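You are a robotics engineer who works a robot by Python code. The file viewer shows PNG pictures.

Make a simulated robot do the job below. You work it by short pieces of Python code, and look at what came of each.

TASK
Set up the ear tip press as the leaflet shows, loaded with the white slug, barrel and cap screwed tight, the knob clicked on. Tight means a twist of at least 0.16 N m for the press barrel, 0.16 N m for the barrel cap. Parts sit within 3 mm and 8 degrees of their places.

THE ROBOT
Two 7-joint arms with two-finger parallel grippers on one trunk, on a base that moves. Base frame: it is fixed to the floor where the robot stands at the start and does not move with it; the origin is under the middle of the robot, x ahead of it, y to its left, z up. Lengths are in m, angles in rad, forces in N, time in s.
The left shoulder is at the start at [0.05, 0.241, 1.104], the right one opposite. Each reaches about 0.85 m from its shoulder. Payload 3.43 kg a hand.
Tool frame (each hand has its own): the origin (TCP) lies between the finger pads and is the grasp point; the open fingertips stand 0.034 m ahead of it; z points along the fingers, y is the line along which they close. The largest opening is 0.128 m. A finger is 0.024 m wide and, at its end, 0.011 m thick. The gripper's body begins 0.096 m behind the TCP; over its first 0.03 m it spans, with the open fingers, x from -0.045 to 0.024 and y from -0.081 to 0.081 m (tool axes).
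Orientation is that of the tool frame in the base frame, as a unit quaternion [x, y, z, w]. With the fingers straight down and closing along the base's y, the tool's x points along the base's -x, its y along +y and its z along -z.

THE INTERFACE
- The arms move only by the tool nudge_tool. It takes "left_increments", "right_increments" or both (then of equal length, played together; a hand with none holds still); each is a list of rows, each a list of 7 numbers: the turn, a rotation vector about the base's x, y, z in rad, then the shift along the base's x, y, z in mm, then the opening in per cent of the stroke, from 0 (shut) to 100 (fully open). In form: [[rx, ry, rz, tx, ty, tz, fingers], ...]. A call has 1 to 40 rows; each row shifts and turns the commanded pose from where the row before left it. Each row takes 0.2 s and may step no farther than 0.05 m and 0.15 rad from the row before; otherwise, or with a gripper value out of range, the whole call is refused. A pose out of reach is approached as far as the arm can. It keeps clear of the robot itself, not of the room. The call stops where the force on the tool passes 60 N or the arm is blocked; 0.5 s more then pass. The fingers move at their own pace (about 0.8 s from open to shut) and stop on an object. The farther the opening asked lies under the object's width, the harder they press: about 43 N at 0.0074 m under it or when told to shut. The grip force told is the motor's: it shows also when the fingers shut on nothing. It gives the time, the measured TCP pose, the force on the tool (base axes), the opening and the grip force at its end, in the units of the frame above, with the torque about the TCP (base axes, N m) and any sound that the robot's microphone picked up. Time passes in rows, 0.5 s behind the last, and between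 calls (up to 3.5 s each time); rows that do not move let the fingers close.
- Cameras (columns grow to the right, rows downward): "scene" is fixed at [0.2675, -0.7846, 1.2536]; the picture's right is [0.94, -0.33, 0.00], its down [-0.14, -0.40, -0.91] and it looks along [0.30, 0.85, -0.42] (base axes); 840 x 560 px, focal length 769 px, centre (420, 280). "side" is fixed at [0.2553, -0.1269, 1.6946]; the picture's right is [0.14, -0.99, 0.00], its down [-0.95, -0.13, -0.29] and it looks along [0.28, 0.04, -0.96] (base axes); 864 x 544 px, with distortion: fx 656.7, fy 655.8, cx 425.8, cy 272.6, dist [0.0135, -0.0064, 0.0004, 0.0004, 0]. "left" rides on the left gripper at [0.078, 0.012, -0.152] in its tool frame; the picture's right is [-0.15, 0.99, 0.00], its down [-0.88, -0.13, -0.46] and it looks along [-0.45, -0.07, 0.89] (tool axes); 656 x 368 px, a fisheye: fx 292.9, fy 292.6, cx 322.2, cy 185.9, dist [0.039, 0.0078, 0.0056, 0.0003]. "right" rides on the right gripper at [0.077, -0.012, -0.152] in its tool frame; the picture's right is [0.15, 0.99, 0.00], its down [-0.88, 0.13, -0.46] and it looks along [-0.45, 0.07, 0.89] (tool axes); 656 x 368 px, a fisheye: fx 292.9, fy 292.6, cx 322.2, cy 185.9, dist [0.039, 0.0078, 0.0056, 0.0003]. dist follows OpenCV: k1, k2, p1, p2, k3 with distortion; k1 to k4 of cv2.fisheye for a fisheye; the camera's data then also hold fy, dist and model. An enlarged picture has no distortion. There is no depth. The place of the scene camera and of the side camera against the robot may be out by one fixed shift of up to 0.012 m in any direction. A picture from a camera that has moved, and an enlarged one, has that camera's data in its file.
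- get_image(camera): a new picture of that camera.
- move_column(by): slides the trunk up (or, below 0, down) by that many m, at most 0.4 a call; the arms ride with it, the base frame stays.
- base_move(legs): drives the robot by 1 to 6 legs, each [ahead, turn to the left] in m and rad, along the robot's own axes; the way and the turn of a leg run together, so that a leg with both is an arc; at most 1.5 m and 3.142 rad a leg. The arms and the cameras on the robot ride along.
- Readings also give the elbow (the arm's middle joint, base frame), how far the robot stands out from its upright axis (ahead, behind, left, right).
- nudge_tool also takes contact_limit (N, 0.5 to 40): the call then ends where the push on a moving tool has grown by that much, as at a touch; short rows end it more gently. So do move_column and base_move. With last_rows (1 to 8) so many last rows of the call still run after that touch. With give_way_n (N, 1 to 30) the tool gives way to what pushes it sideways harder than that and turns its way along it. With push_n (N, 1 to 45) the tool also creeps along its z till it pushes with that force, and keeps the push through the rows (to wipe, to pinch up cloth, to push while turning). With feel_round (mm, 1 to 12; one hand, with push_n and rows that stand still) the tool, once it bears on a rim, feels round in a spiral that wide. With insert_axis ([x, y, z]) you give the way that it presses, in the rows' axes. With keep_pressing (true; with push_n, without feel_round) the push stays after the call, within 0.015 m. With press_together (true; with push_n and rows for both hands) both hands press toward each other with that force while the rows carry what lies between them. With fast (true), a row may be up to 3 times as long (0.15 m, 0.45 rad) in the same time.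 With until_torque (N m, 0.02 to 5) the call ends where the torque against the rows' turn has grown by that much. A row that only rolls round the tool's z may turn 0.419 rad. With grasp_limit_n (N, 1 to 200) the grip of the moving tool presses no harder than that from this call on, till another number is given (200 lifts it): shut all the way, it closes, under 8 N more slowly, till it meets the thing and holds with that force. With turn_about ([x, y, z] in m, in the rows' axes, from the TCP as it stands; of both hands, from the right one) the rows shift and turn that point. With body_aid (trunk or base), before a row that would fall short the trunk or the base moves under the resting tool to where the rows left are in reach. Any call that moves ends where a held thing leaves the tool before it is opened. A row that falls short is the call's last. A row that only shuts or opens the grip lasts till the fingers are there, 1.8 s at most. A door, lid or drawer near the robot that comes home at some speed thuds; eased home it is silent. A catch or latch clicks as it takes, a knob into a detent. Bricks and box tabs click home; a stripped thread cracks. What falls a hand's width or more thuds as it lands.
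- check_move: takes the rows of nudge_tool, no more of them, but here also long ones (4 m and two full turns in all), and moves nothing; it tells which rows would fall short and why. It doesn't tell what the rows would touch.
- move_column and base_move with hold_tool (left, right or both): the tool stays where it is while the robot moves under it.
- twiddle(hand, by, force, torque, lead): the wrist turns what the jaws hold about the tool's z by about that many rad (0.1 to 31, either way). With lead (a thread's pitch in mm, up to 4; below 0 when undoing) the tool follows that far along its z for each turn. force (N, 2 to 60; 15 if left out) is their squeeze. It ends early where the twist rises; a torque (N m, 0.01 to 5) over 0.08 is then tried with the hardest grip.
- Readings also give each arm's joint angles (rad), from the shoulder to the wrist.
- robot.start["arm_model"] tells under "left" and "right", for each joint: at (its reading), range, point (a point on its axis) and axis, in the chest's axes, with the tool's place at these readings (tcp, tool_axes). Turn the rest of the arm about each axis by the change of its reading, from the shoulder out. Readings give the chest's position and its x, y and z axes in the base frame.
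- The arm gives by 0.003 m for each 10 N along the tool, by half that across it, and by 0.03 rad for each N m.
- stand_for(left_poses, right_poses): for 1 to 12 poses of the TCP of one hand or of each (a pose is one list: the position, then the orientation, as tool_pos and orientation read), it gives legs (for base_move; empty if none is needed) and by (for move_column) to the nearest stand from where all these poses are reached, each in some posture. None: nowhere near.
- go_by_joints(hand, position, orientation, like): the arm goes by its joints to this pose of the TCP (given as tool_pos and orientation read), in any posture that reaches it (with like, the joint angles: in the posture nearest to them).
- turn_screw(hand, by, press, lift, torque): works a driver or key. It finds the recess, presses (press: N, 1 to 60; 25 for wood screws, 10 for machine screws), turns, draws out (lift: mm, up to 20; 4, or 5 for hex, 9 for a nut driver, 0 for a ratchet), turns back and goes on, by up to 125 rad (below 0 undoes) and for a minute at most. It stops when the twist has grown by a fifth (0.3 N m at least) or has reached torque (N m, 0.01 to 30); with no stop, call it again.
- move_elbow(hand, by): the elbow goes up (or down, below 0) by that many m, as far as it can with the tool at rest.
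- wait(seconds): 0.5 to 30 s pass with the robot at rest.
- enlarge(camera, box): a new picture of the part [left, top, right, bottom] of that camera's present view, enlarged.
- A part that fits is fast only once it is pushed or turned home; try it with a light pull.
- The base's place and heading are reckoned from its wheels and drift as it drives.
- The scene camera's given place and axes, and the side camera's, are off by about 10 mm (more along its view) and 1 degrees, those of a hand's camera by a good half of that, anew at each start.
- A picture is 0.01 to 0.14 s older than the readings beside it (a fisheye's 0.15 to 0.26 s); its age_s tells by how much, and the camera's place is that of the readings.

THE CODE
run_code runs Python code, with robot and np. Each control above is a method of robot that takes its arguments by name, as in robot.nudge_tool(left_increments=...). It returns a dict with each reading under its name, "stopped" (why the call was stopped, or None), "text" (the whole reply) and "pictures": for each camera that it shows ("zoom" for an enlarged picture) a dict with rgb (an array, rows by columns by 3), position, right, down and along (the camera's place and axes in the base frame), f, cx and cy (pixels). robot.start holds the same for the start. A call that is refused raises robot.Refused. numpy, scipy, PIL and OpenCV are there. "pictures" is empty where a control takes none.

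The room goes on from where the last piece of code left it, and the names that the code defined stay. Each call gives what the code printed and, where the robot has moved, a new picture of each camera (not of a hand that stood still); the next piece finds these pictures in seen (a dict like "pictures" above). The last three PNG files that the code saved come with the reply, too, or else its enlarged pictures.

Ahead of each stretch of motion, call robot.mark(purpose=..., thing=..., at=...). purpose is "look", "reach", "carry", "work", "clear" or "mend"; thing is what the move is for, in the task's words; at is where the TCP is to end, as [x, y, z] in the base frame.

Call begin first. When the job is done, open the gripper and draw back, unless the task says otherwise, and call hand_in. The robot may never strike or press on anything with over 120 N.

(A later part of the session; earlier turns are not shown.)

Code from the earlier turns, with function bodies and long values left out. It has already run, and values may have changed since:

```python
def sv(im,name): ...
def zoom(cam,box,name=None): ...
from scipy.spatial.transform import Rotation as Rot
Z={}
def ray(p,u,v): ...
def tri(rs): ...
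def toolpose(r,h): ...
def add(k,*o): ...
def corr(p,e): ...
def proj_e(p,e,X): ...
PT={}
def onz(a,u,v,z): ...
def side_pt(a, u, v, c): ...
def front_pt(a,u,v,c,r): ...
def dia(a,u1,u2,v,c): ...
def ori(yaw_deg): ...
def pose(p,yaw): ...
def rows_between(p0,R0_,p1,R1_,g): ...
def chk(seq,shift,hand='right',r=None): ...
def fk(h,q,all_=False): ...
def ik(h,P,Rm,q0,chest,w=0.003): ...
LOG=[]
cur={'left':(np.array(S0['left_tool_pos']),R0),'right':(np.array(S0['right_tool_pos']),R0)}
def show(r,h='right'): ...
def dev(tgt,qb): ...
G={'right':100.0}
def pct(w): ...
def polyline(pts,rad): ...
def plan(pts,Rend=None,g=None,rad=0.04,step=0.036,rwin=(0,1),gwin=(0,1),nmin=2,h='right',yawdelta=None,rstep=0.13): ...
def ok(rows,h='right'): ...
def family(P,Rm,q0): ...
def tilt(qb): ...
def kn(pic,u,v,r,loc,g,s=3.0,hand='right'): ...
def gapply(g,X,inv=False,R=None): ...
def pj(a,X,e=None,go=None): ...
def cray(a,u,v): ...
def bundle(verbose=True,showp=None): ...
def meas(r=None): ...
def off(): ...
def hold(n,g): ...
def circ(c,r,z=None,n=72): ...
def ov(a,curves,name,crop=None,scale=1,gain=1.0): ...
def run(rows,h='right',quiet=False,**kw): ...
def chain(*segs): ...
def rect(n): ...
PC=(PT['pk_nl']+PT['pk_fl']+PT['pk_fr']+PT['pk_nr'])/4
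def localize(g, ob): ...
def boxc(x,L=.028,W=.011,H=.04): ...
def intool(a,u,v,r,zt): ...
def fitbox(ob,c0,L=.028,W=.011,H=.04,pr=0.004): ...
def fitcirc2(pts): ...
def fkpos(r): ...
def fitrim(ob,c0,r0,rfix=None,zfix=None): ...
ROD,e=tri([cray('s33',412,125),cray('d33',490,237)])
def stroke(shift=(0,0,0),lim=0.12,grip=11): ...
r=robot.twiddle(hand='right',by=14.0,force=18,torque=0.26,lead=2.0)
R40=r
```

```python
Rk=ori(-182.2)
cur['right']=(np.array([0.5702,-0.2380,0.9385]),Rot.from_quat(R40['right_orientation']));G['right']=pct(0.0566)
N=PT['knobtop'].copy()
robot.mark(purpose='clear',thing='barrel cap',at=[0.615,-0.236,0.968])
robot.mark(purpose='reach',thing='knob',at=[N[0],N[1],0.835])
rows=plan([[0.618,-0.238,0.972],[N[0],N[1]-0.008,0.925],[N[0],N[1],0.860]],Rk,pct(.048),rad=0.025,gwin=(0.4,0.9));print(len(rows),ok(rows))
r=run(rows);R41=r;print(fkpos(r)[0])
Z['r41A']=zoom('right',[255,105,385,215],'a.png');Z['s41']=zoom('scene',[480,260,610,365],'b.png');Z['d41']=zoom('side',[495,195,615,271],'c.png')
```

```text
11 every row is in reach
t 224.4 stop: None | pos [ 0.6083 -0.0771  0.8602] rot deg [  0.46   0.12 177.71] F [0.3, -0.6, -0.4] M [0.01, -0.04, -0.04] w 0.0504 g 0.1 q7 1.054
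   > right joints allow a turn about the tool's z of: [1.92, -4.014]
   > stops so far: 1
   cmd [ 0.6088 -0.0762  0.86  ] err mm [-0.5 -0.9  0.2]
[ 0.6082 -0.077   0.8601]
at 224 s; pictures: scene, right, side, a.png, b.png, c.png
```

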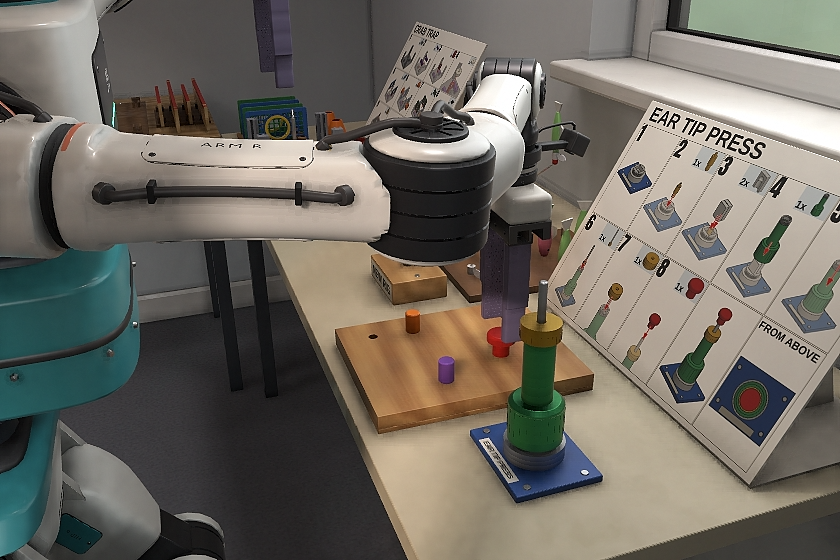

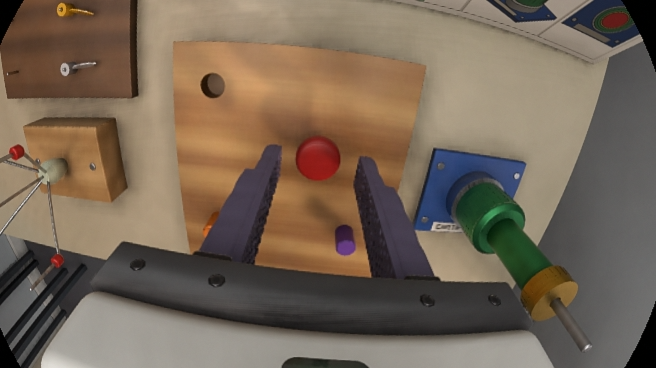

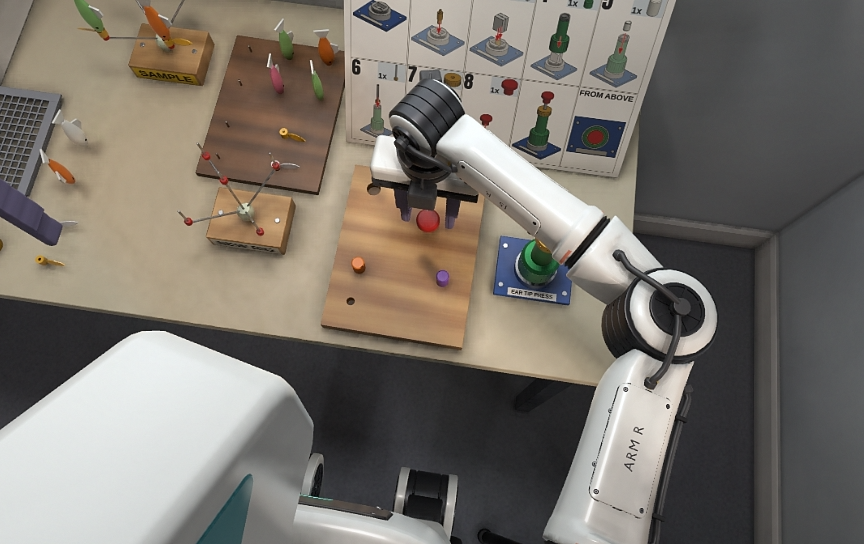

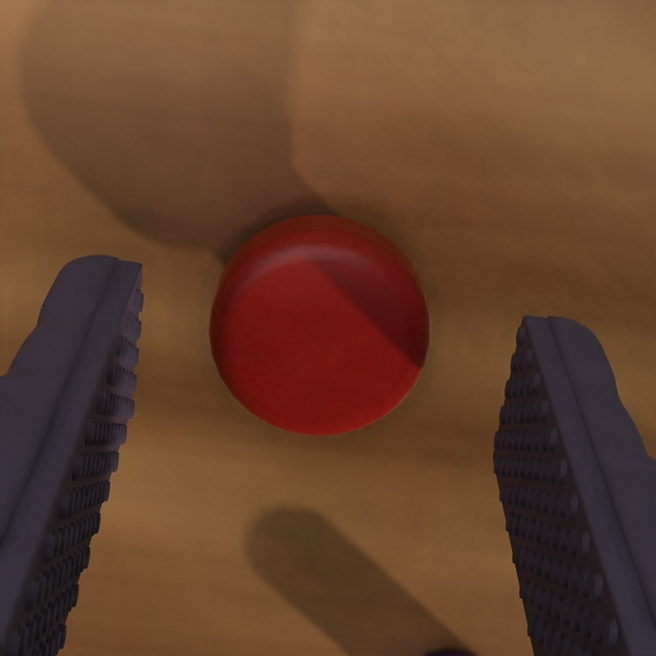

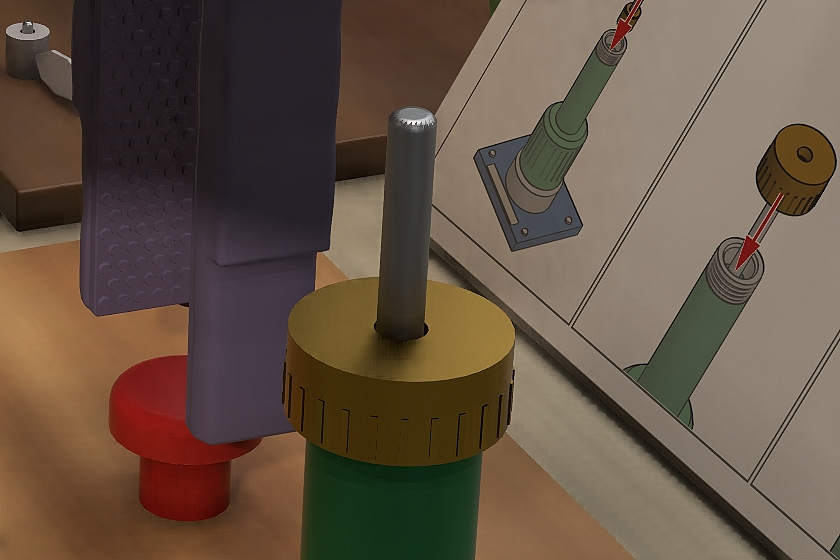

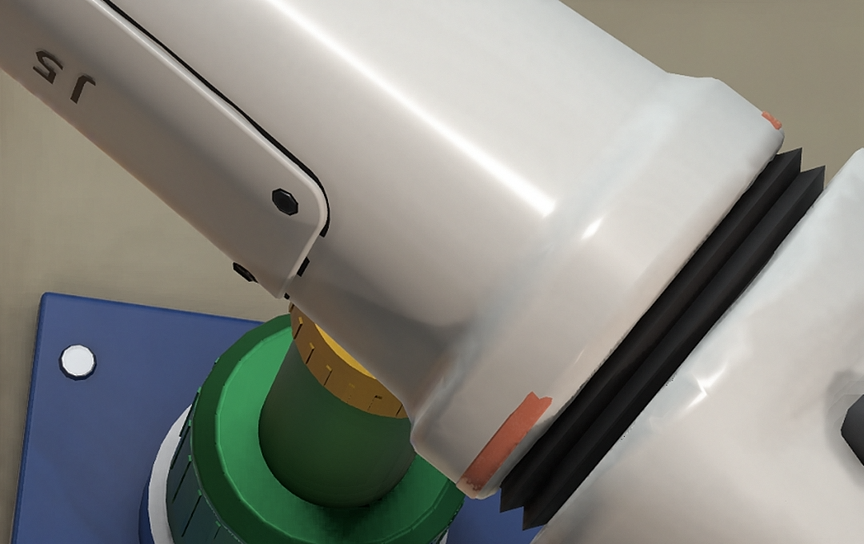

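```python
Pf,Tf=fkpos(R41);tl=(Rot.from_matrix(Tf)*Rk.inv()).as_rotvec();print('tilt',np.degrees(tl),np.degrees((Rot.from_matrix(fkpos(R40)[1])*Rk.inv()).as_rotvec()))
s=intool('r41A',320,325,R41,0.860-0.811);print('knob in tool',s*1000,'tips',intool('r41A',142,263,R41,.034)*1000,intool('r41A',527,316,R41,.034)*1000)
print('cap top',side_pt('s41',401,329,PC),'rod top',side_pt('s41',412,115,ROD))
d=Tf@np.array([s[0]+0.0003,s[1]-0.0007,0])
cur['right']=(cur['right'][0],Rot.from_rotvec([tl[0]*0.7,tl[1]*0.7,0])*cur['right'][1])
p=cur['right'][0];tg=np.array([p[0]+d[0]*0.6,p[1]+d[1]*0.6,0.8345])
robot.mark(purpose='reach',thing='knob',at=tg.tolist())
rows=plan([tg],Rk,pct(.042),step=0.012,nmin=3)
r=run(rows+hold(2,0),grasp_limit_n=200);R42=r;print(fkpos(r)[0])
Z['r42A']=zoom('right',[255,115,385,225],'a.png');Z['s42']=zoom('scene',[440,290,580,383],'b.png')
```

```text
tilt [-0.3583 -0.1103 -0.0904] [ 0.0892  0.2852 -0.1027]
knob in tool [-0.1346 -1.0459 49.    ] tips [ 11.4981 -27.8549  34.    ] [11.4763 27.6668 34.    ]
cap top (np.float64(0.06), np.float64(0.9194)) rod top (np.float64(0.32), np.float64(0.959))
t 226.4 stop: None | pos [ 0.6093 -0.0752  0.8328] rot deg [ -0.23  -0.12 177.71] F [-0.2, 0.4, 1.3] M [0.06, -0.01, 0.02] w 0.0313 g 42.5 q7 1.047
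   > right joints allow a turn about the tool's z of: [1.92, -4.014]
   > stops so far: 1
   cmd [ 0.6089 -0.0751  0.8345] err mm [ 0.4 -0.1 -1.7]
[ 0.6088 -0.0742  0.8346]
at 226 s; pictures: scene, right, side, a.png, b.png
```

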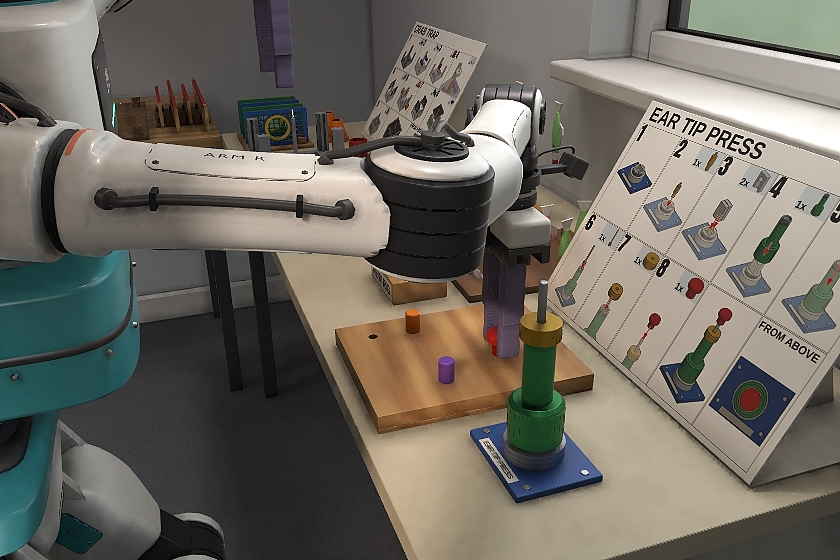

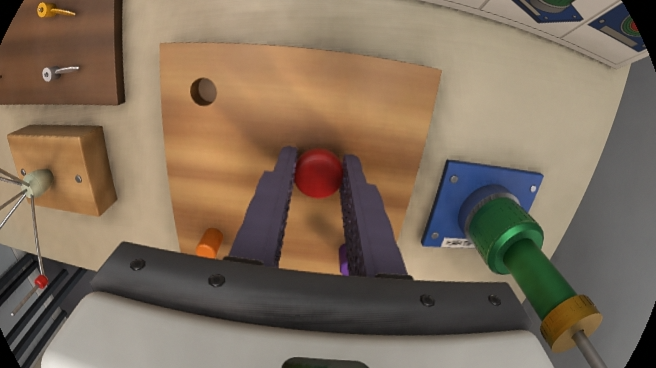

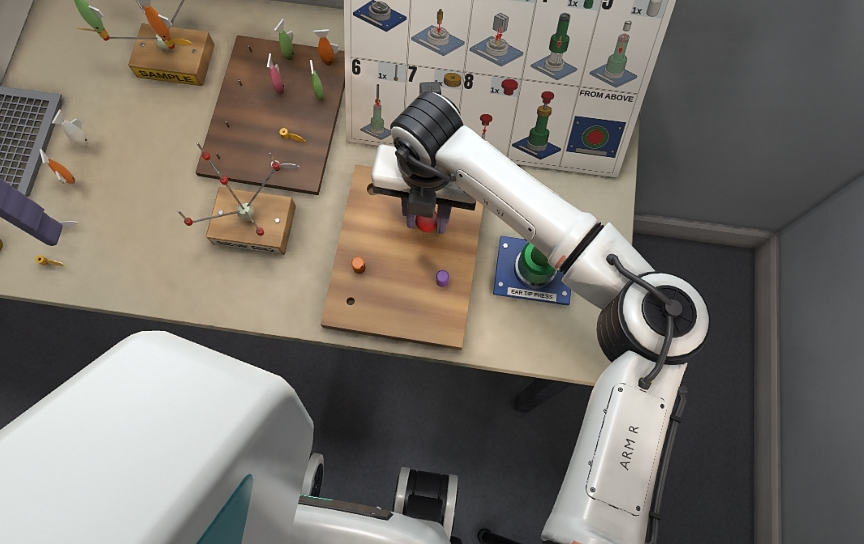

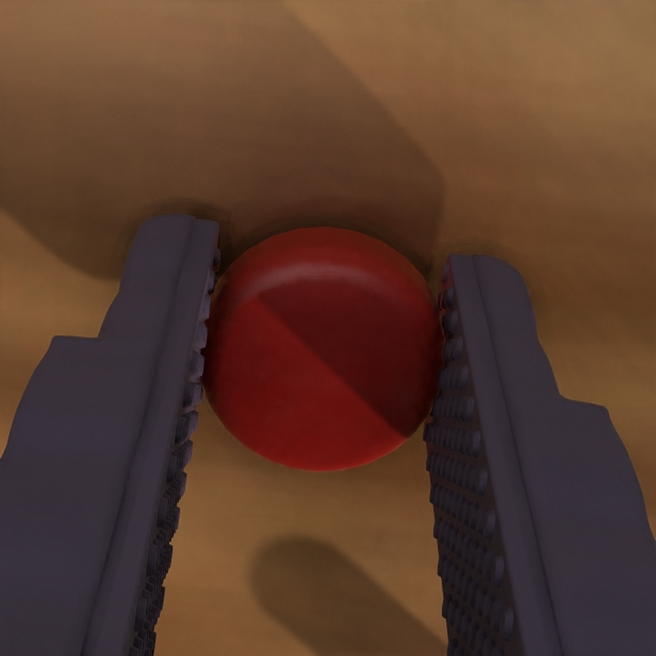

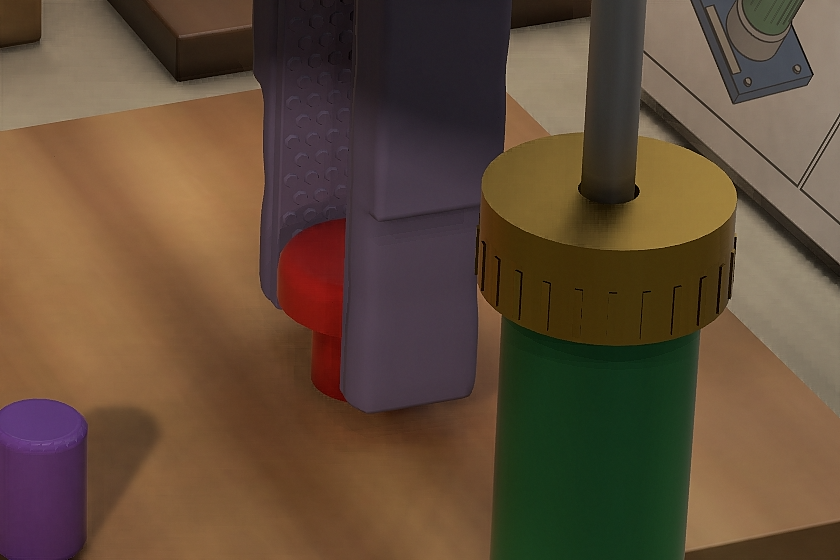

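```python
print(intool('r42A',323,348,R42,0.834-0.811)*1000)
p=cur['right'][0];tg=np.array([0.5706,-0.2381,1.009])
robot.mark(purpose='carry',thing='knob',at=[tg[0],tg[1],0.992])
rows=plan([[p[0]-0.002,p[1]-0.006,0.96],[0.582,-0.19,1.032],[tg[0],tg[1],1.032],tg],None,0,rad=0.05);print(len(rows),ok(rows))
r=run(rows);R43=r;print(fkpos(r)[0])
Z['r43A']=zoom('right',[255,95,385,215],'a.png');Z['s43']=zoom('scene',[485,240,605,335],'b.png');Z['d43']=zoom('side',[500,180,620,256],'c.png')
```

```text
[-0.757   1.0105 23.    ]
12 every row is in reach
t 229.1 stop: None | pos [ 0.5717 -0.2397  1.0088] rot deg [ -0.22  -0.23 177.71] F [0.1, 0.3, -0.4] M [-0.01, 0.02, 0.02] w 0.0313 g 42.8 q7 0.866
   > right joints allow a turn about the tool's z of: [2.094, -3.84]
   > stops so far: 1
   cmd [ 0.5706 -0.2381  1.009 ] err mm [ 1.1 -1.6 -0.2]
[ 0.5716 -0.2395  1.0089]
at 229 s; pictures: scene, right, side, a.png, b.png, c.png
```

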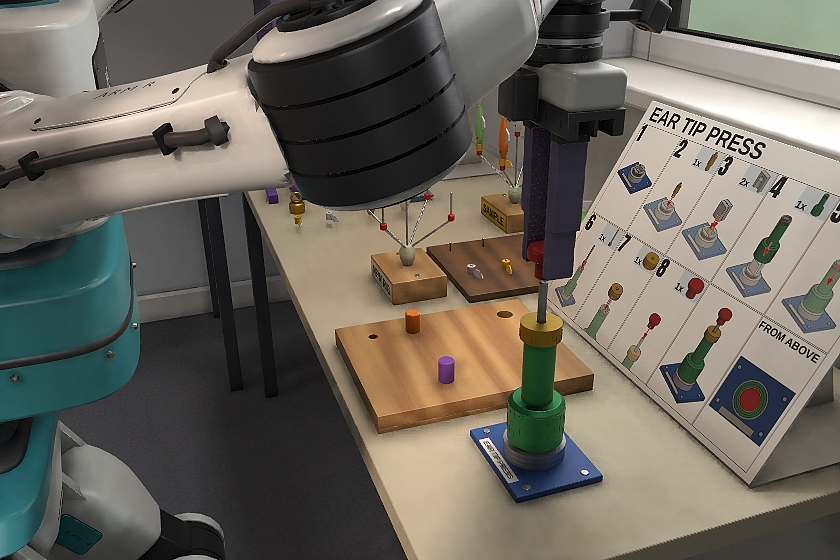

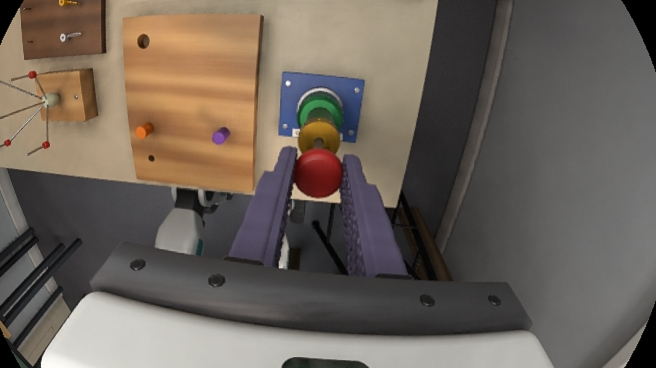

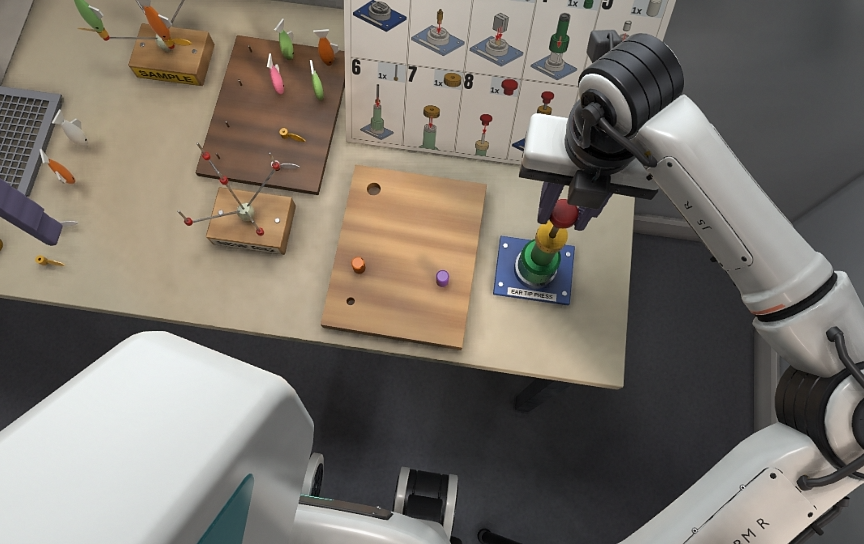

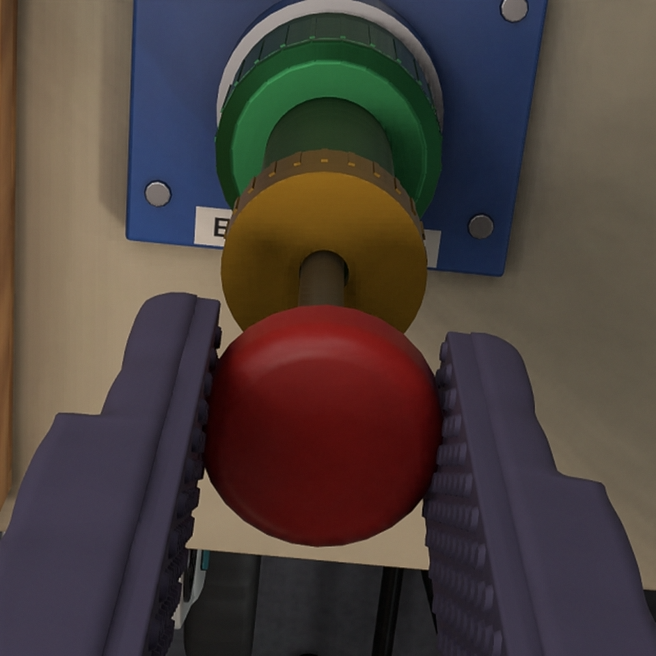

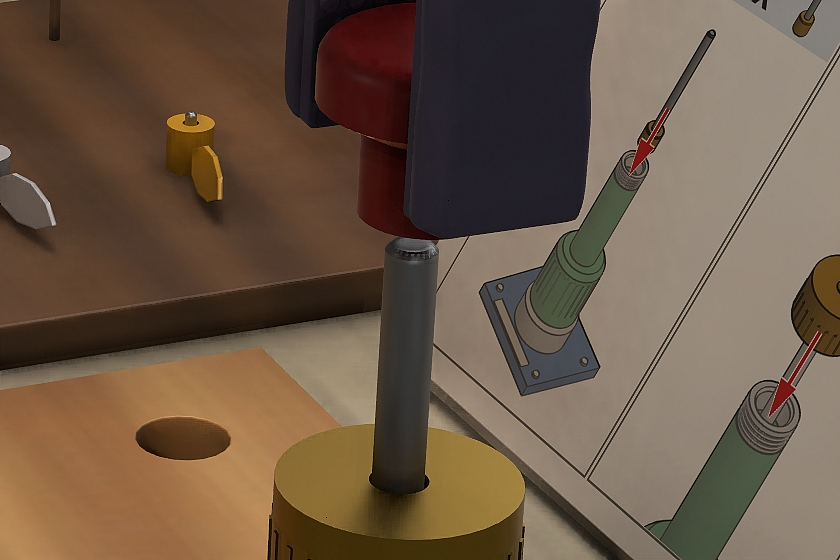

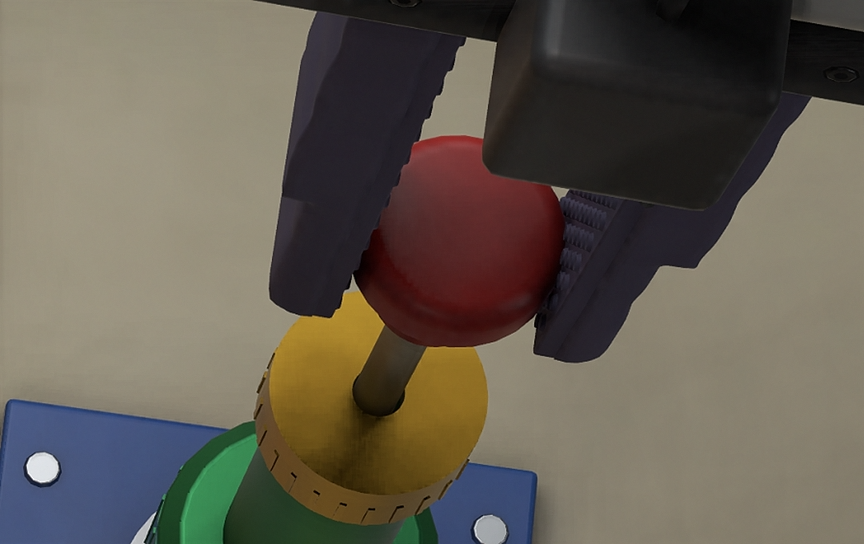

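```python
# reference: the knob as it stood on the board, seen by the same cameras
def knobc(c):  # c = centre of the bottom face
    return [circ(c,.010),circ(c+[0,0,.0175],.0168),circ(c+[0,0,.0235],.0168)]
cb=np.array([N[0],N[1],0.7902])
ov('dA',knobc(cb),'c.png',(440,300,620,480),3,1.2)
ROD2=np.array([ROD[0],ROD[1],0.959])
c=np.array([ROD[0]+0.0015,ROD[1]-0.0008,0.9643])
ov('s43',knobc(c)+[circ(ROD2-[0,0,.0015],.004)],'a.png',(290,0,540,290),2,2.2);ov('d43',knobc(c)+[circ(ROD2-[0,0,.0396],.004)],'b.png',(330,120,590,430),2,1.6)
```

```text
at 229 s; pictures: c.png, a.png, b.png
```

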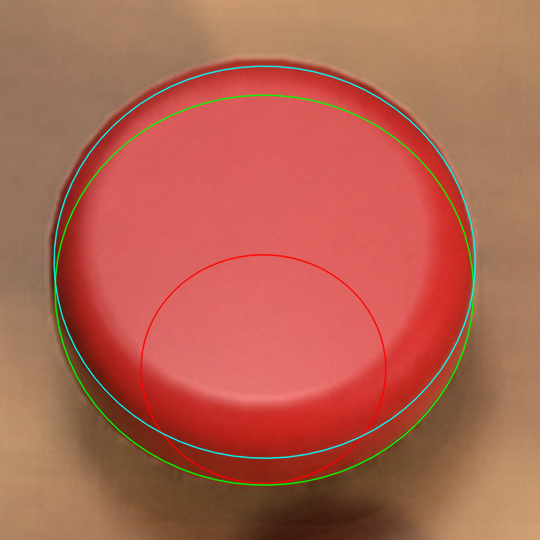

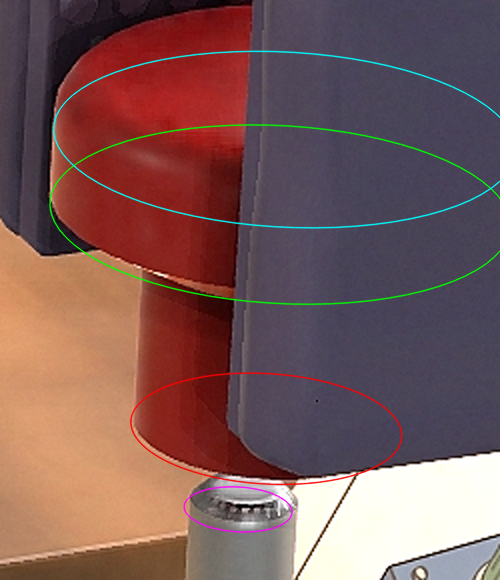

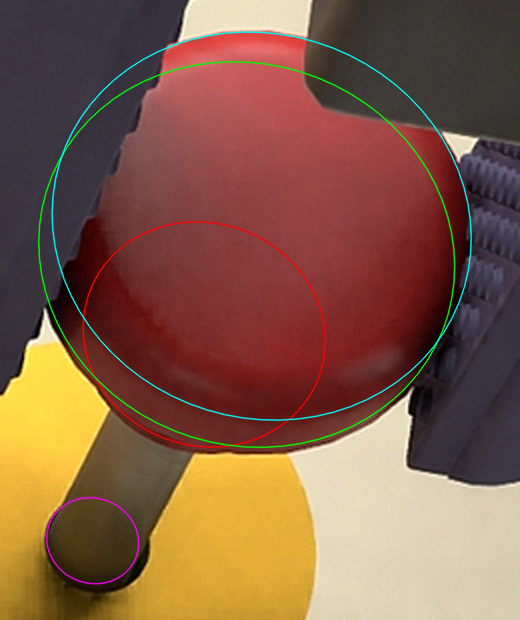

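```python
robot.mark(purpose='carry',thing='knob',at=[0.5697,-0.2377,0.992])
rows=[[0,0,0,-0.9,0.4,-1.5,0],[0,0,0,0,0,-2,0],[0,0,0,0,0,-2,0]]+[[0,0,0,0,0,-2,0]]*8
r=run(rows,contact_limit=5);R44=r;print(fkpos(r)[0])
Z['r44A']=zoom('right',[255,95,385,215],'a.png');Z['s44']=zoom('scene',[485,240,605,335],'b.png');Z['d44']=zoom('side',[500,180,620,256],'c.png')
```

```text
t 231.6 stop: None | pos [ 0.5709 -0.2365  0.9904] rot deg [ -0.23  -0.12 177.71] F [0.1, 0.0, 2.6] M [-0.1, 0.07, -0.01] w 0.0313 g 42.8 q7 0.88
   > right joints allow a turn about the tool's z of: [2.094, -3.84]
   > heard: snap
   > stops so far: 1
   cmd [ 0.5697 -0.2377  0.9875] err mm [1.2 1.2 2.9]
[ 0.5702 -0.2375  0.9913]
at 232 s; pictures: scene, right, side, a.png, b.png, c.png
```

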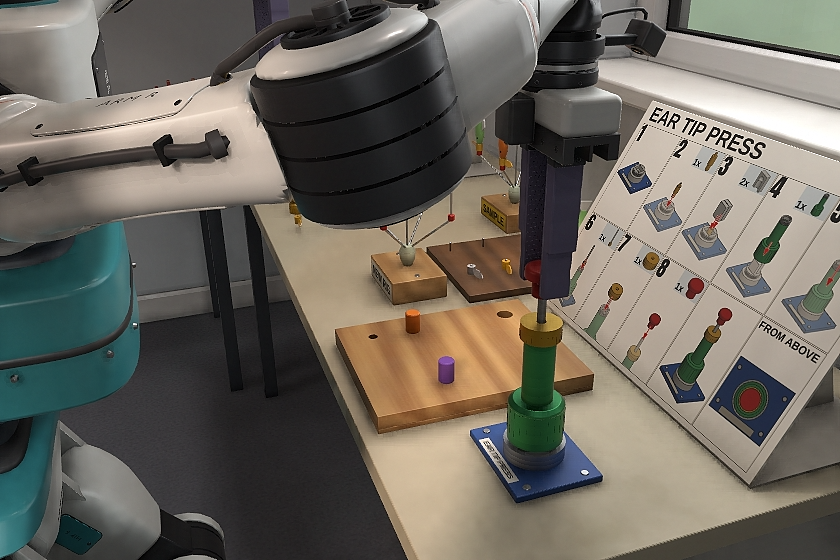

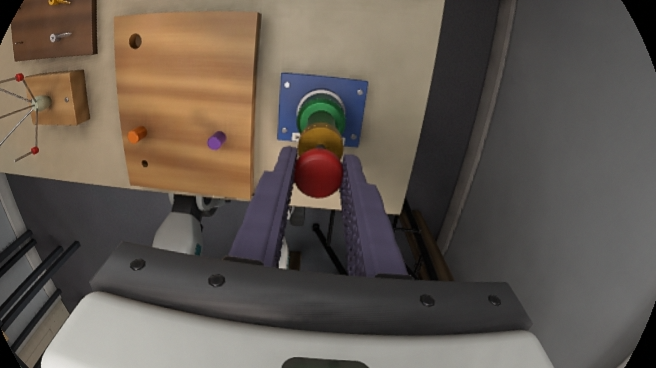

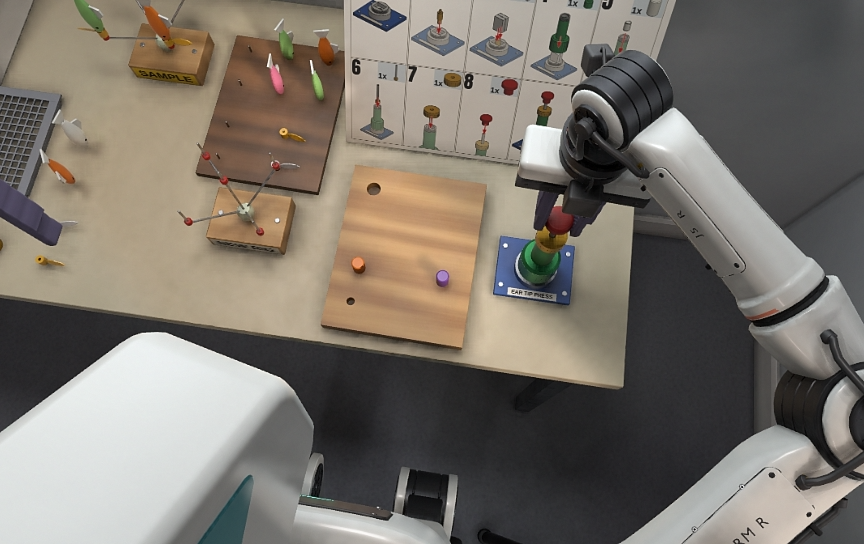

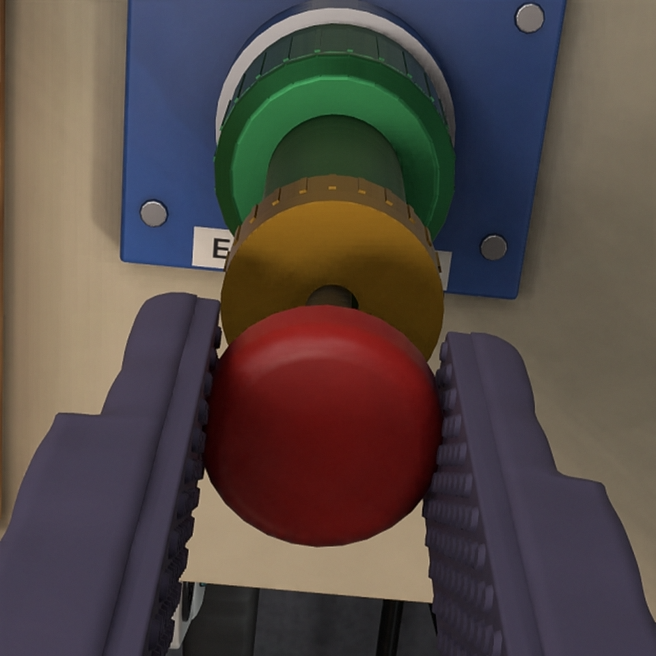

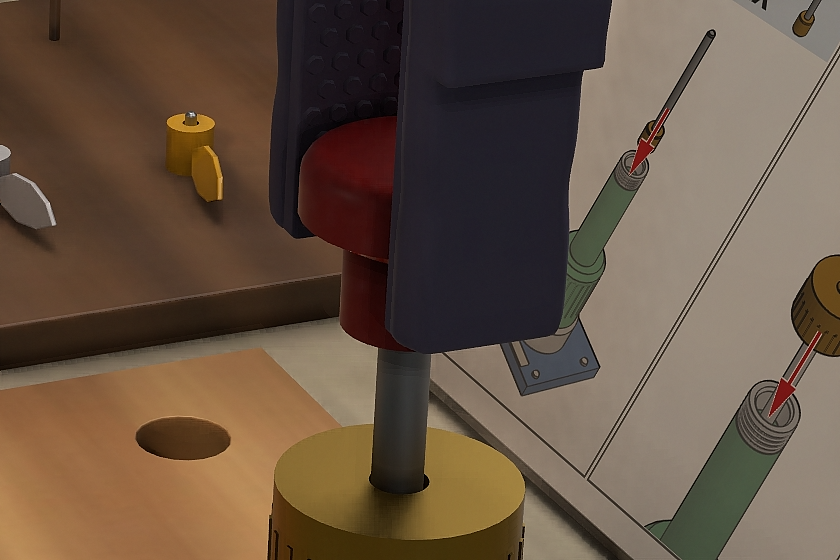

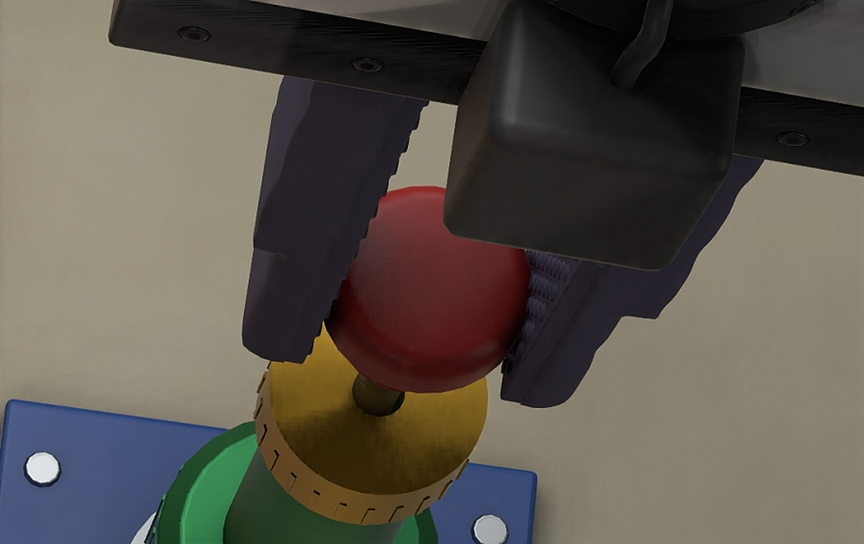

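```python
robot.mark(purpose='work',thing='knob',at=[0.5697,-0.2377,0.990])
r=run([[0,0,0,0,0,-1,0]]*4,contact_limit=9);print(fkpos(r)[0])
Z['s45']=zoom('scene',[485,240,605,335],'a.png')
z0=fkpos(r)[0][2]
robot.mark(purpose='work',thing='knob',at=[0.5697,-0.2377,1.008])
dz=(z0+0.017-cur['right'][0][2])*1000
r=run([[0,0,0,0,0,dz/4,0]]*4+hold(2,0),contact_limit=8);print(fkpos(r)[0],r.get('right_mean force'))
Z['s46']=zoom('scene',[485,240,605,335],'b.png')
```

```text
t 232.7 stop: None | pos [ 0.5698 -0.2378  0.9899] rot deg [  0.     0.   177.71] F [0.2, -1.8, 9.0] M [-0.08, 0.08, -0.03] w 0.0313 g 42.8 q7 0.881
   > right joints allow a turn about the tool's z of: [2.094, -3.84]
   > stops so far: 1
   cmd [ 0.5697 -0.2377  0.9835] err mm [ 0.1 -0.1  6.4]
[ 0.5694 -0.2371  0.9891]
t 234.1 stop: None | pos [ 0.5709 -0.2383  1.0053] rot deg [ -0.11  -0.23 177.71] F [-0.4, 0.4, -0.7] M [0.01, 0.04, -0.04] w 0.0313 g 42.9 q7 0.874
   > right joints allow a turn about the tool's z of: [2.094, -3.84]
   > stops so far: 1
   cmd [ 0.5697 -0.2377  1.0061] err mm [ 1.2 -0.6 -0.8]
[ 0.5703 -0.2369  1.0051] [0.05, -0.27, -0.93]
at 234 s; pictures: scene, right, side, a.png, b.png
```

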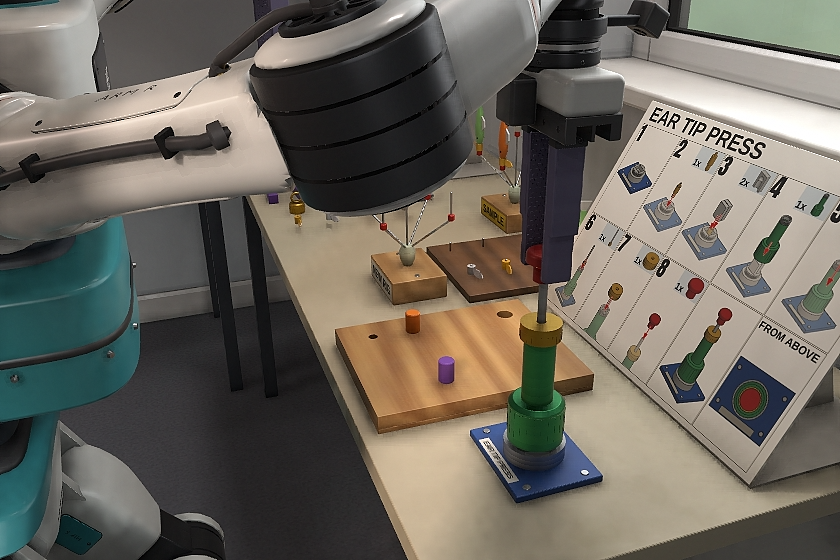

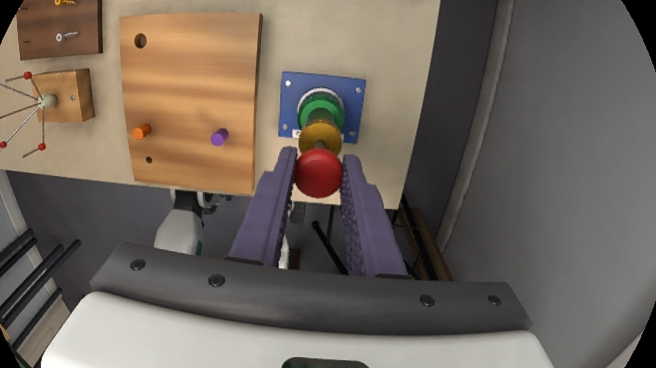

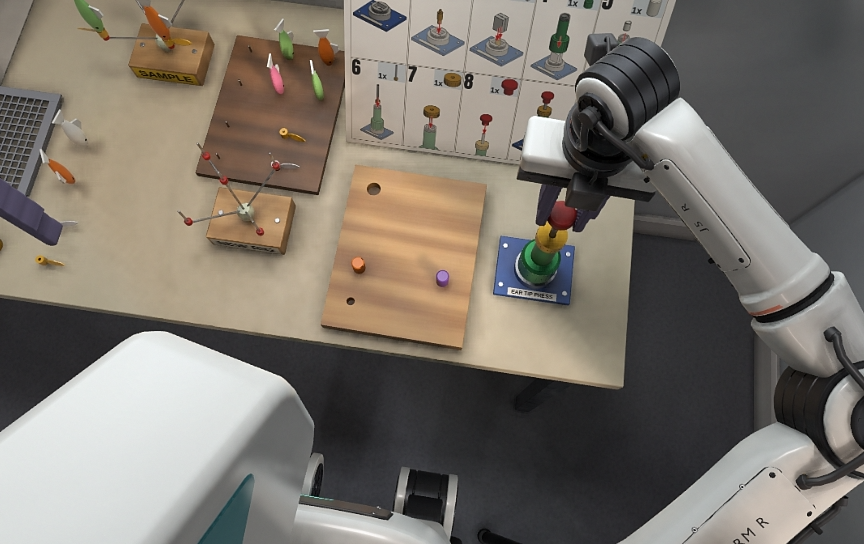

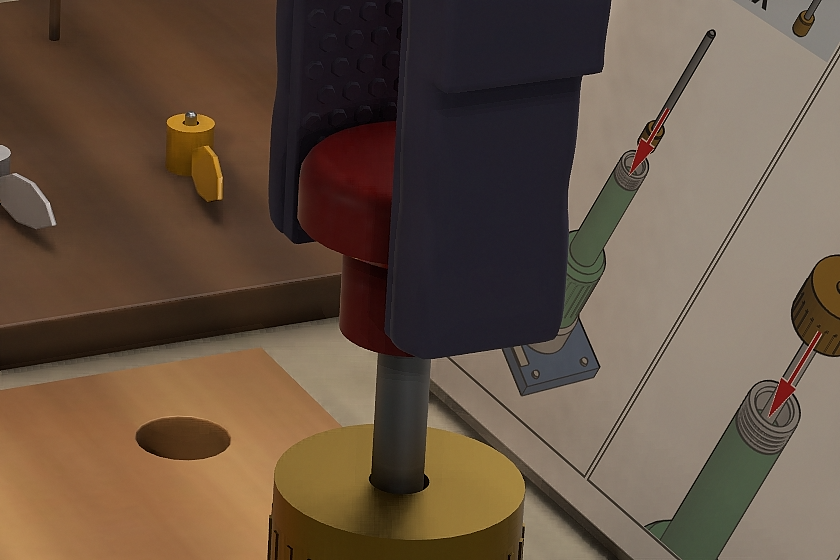

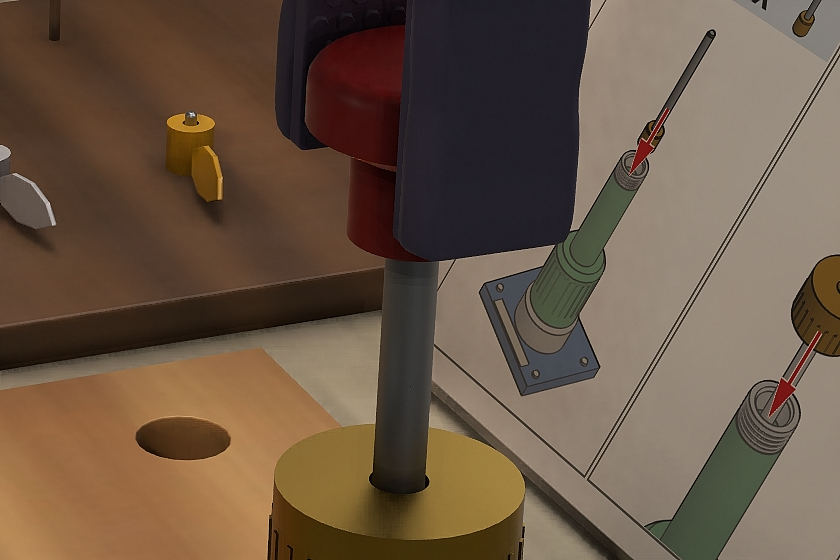

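```python
r=robot.wait(seconds=2);print(r.get('right_mean force'))
p=zoom('scene',[525,268,565,298],'a.png')
```

```text
[0.09, -0.27, -0.81]
at 236 s; pictures: scene, side, a.png
```

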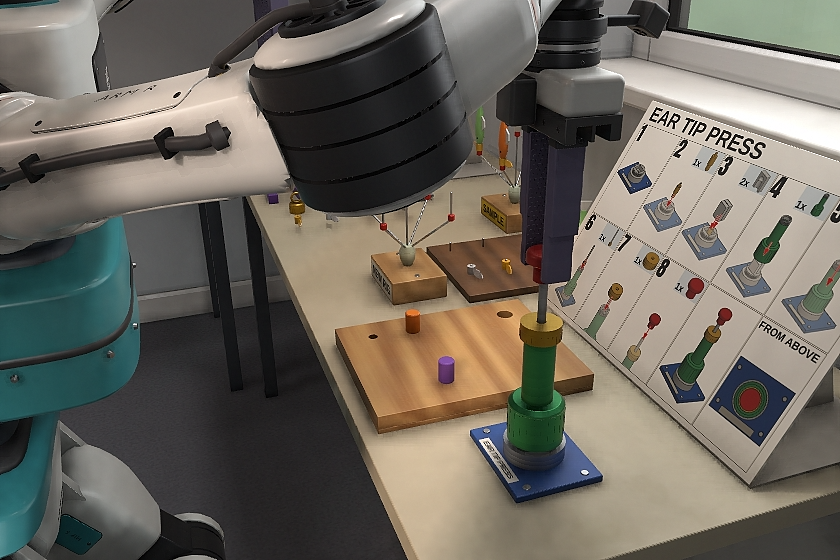

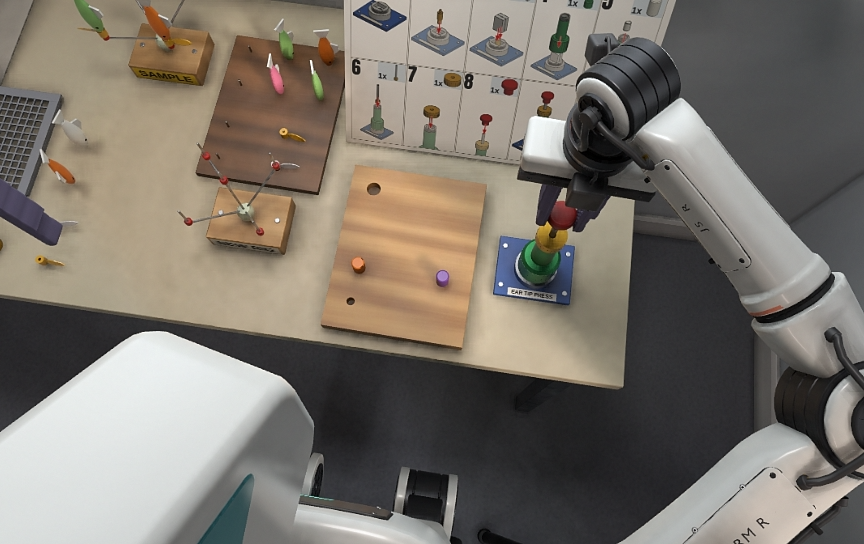

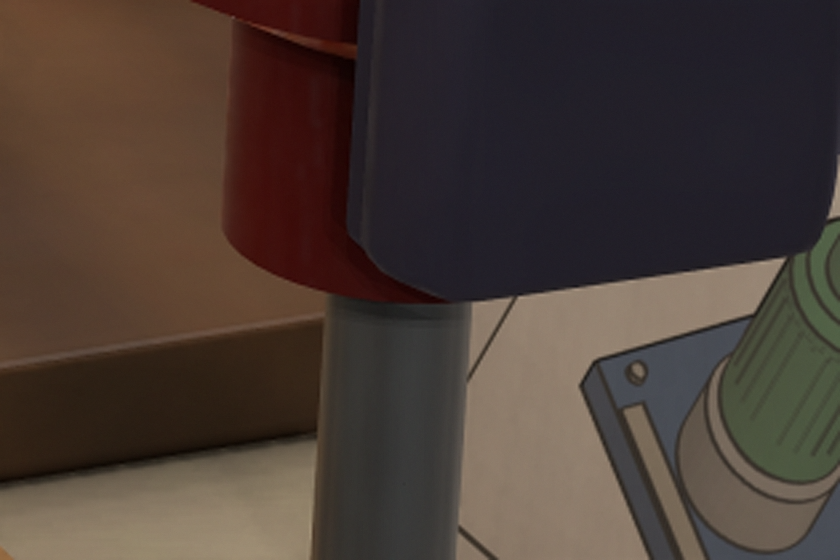

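```python
robot.mark(purpose='carry',thing='knob and plunger',at=[0.5697,-0.2377,0.990])
r=run([[0,0,0,0,0,-4,0]]*3+[[0,0,0,0,0,-1.5,0]]*5,contact_limit=3);print(fkpos(r)[0])
robot.mark(purpose='clear',thing='knob',at=[0.47,-0.20,1.09])
p=cur['right'][0]
rows=chain(hold(2,pct(.06)),dict(pts=[[p[0],p[1],1.06],[0.47,-0.20,1.09]],g=pct(.09),rad=0.03));print(len(rows),ok(rows))
r=run(rows)
Z['sE']=zoom('scene',[440,255,640,505],'a.png');Z['dE']=zoom('side',[480,190,620,310],'b.png');Z['sE2']=zoom('scene',[485,250,605,355],'c.png')
```

```text
t 238.4 stop: stopped in row 8 (right hand): the force on the tool changed by as much as was asked; the commanded pose now lies on the row's line, as far along as the tool got | pos [ 0.569  -0.2379  0.9898] rot deg [ -0.11  -0.12 177.71] F [0.8, -1.1, 0.0] M [0.0, -0.03, -0.02] w 0.0313 g 42.7 q7 0.876
   > right joints allow a turn about the tool's z of: [2.094, -3.84]
   > stops so far: 1
   > stopped in row 8 (right hand): the force on the tool changed by as much as was asked; the commanded pose now lies on the row's line, as far along as the tool got
   cmd [ 0.5697 -0.2377  0.9898] err mm [-0.7 -0.2  0. ]
[ 0.5705 -0.2387  0.991 ]
9 every row is in reach
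t 241.7 stop: None | pos [ 0.4689 -0.1991  1.0888] rot deg [ -0.23   0.22 177.59] F [-0.2, 0.0, 0.6] M [-0.01, 0.0, -0.01] w 0.0933 g 0.0 q7 1.148
   > right joints allow a turn about the tool's z of: [2.269, -4.189]
   > stops so far: 1
   cmd [ 0.47 -0.2   1.09] err mm [-1.1  0.9 -1.2]
at 242 s; pictures: scene, right, side, a.png, b.png, c.png
```

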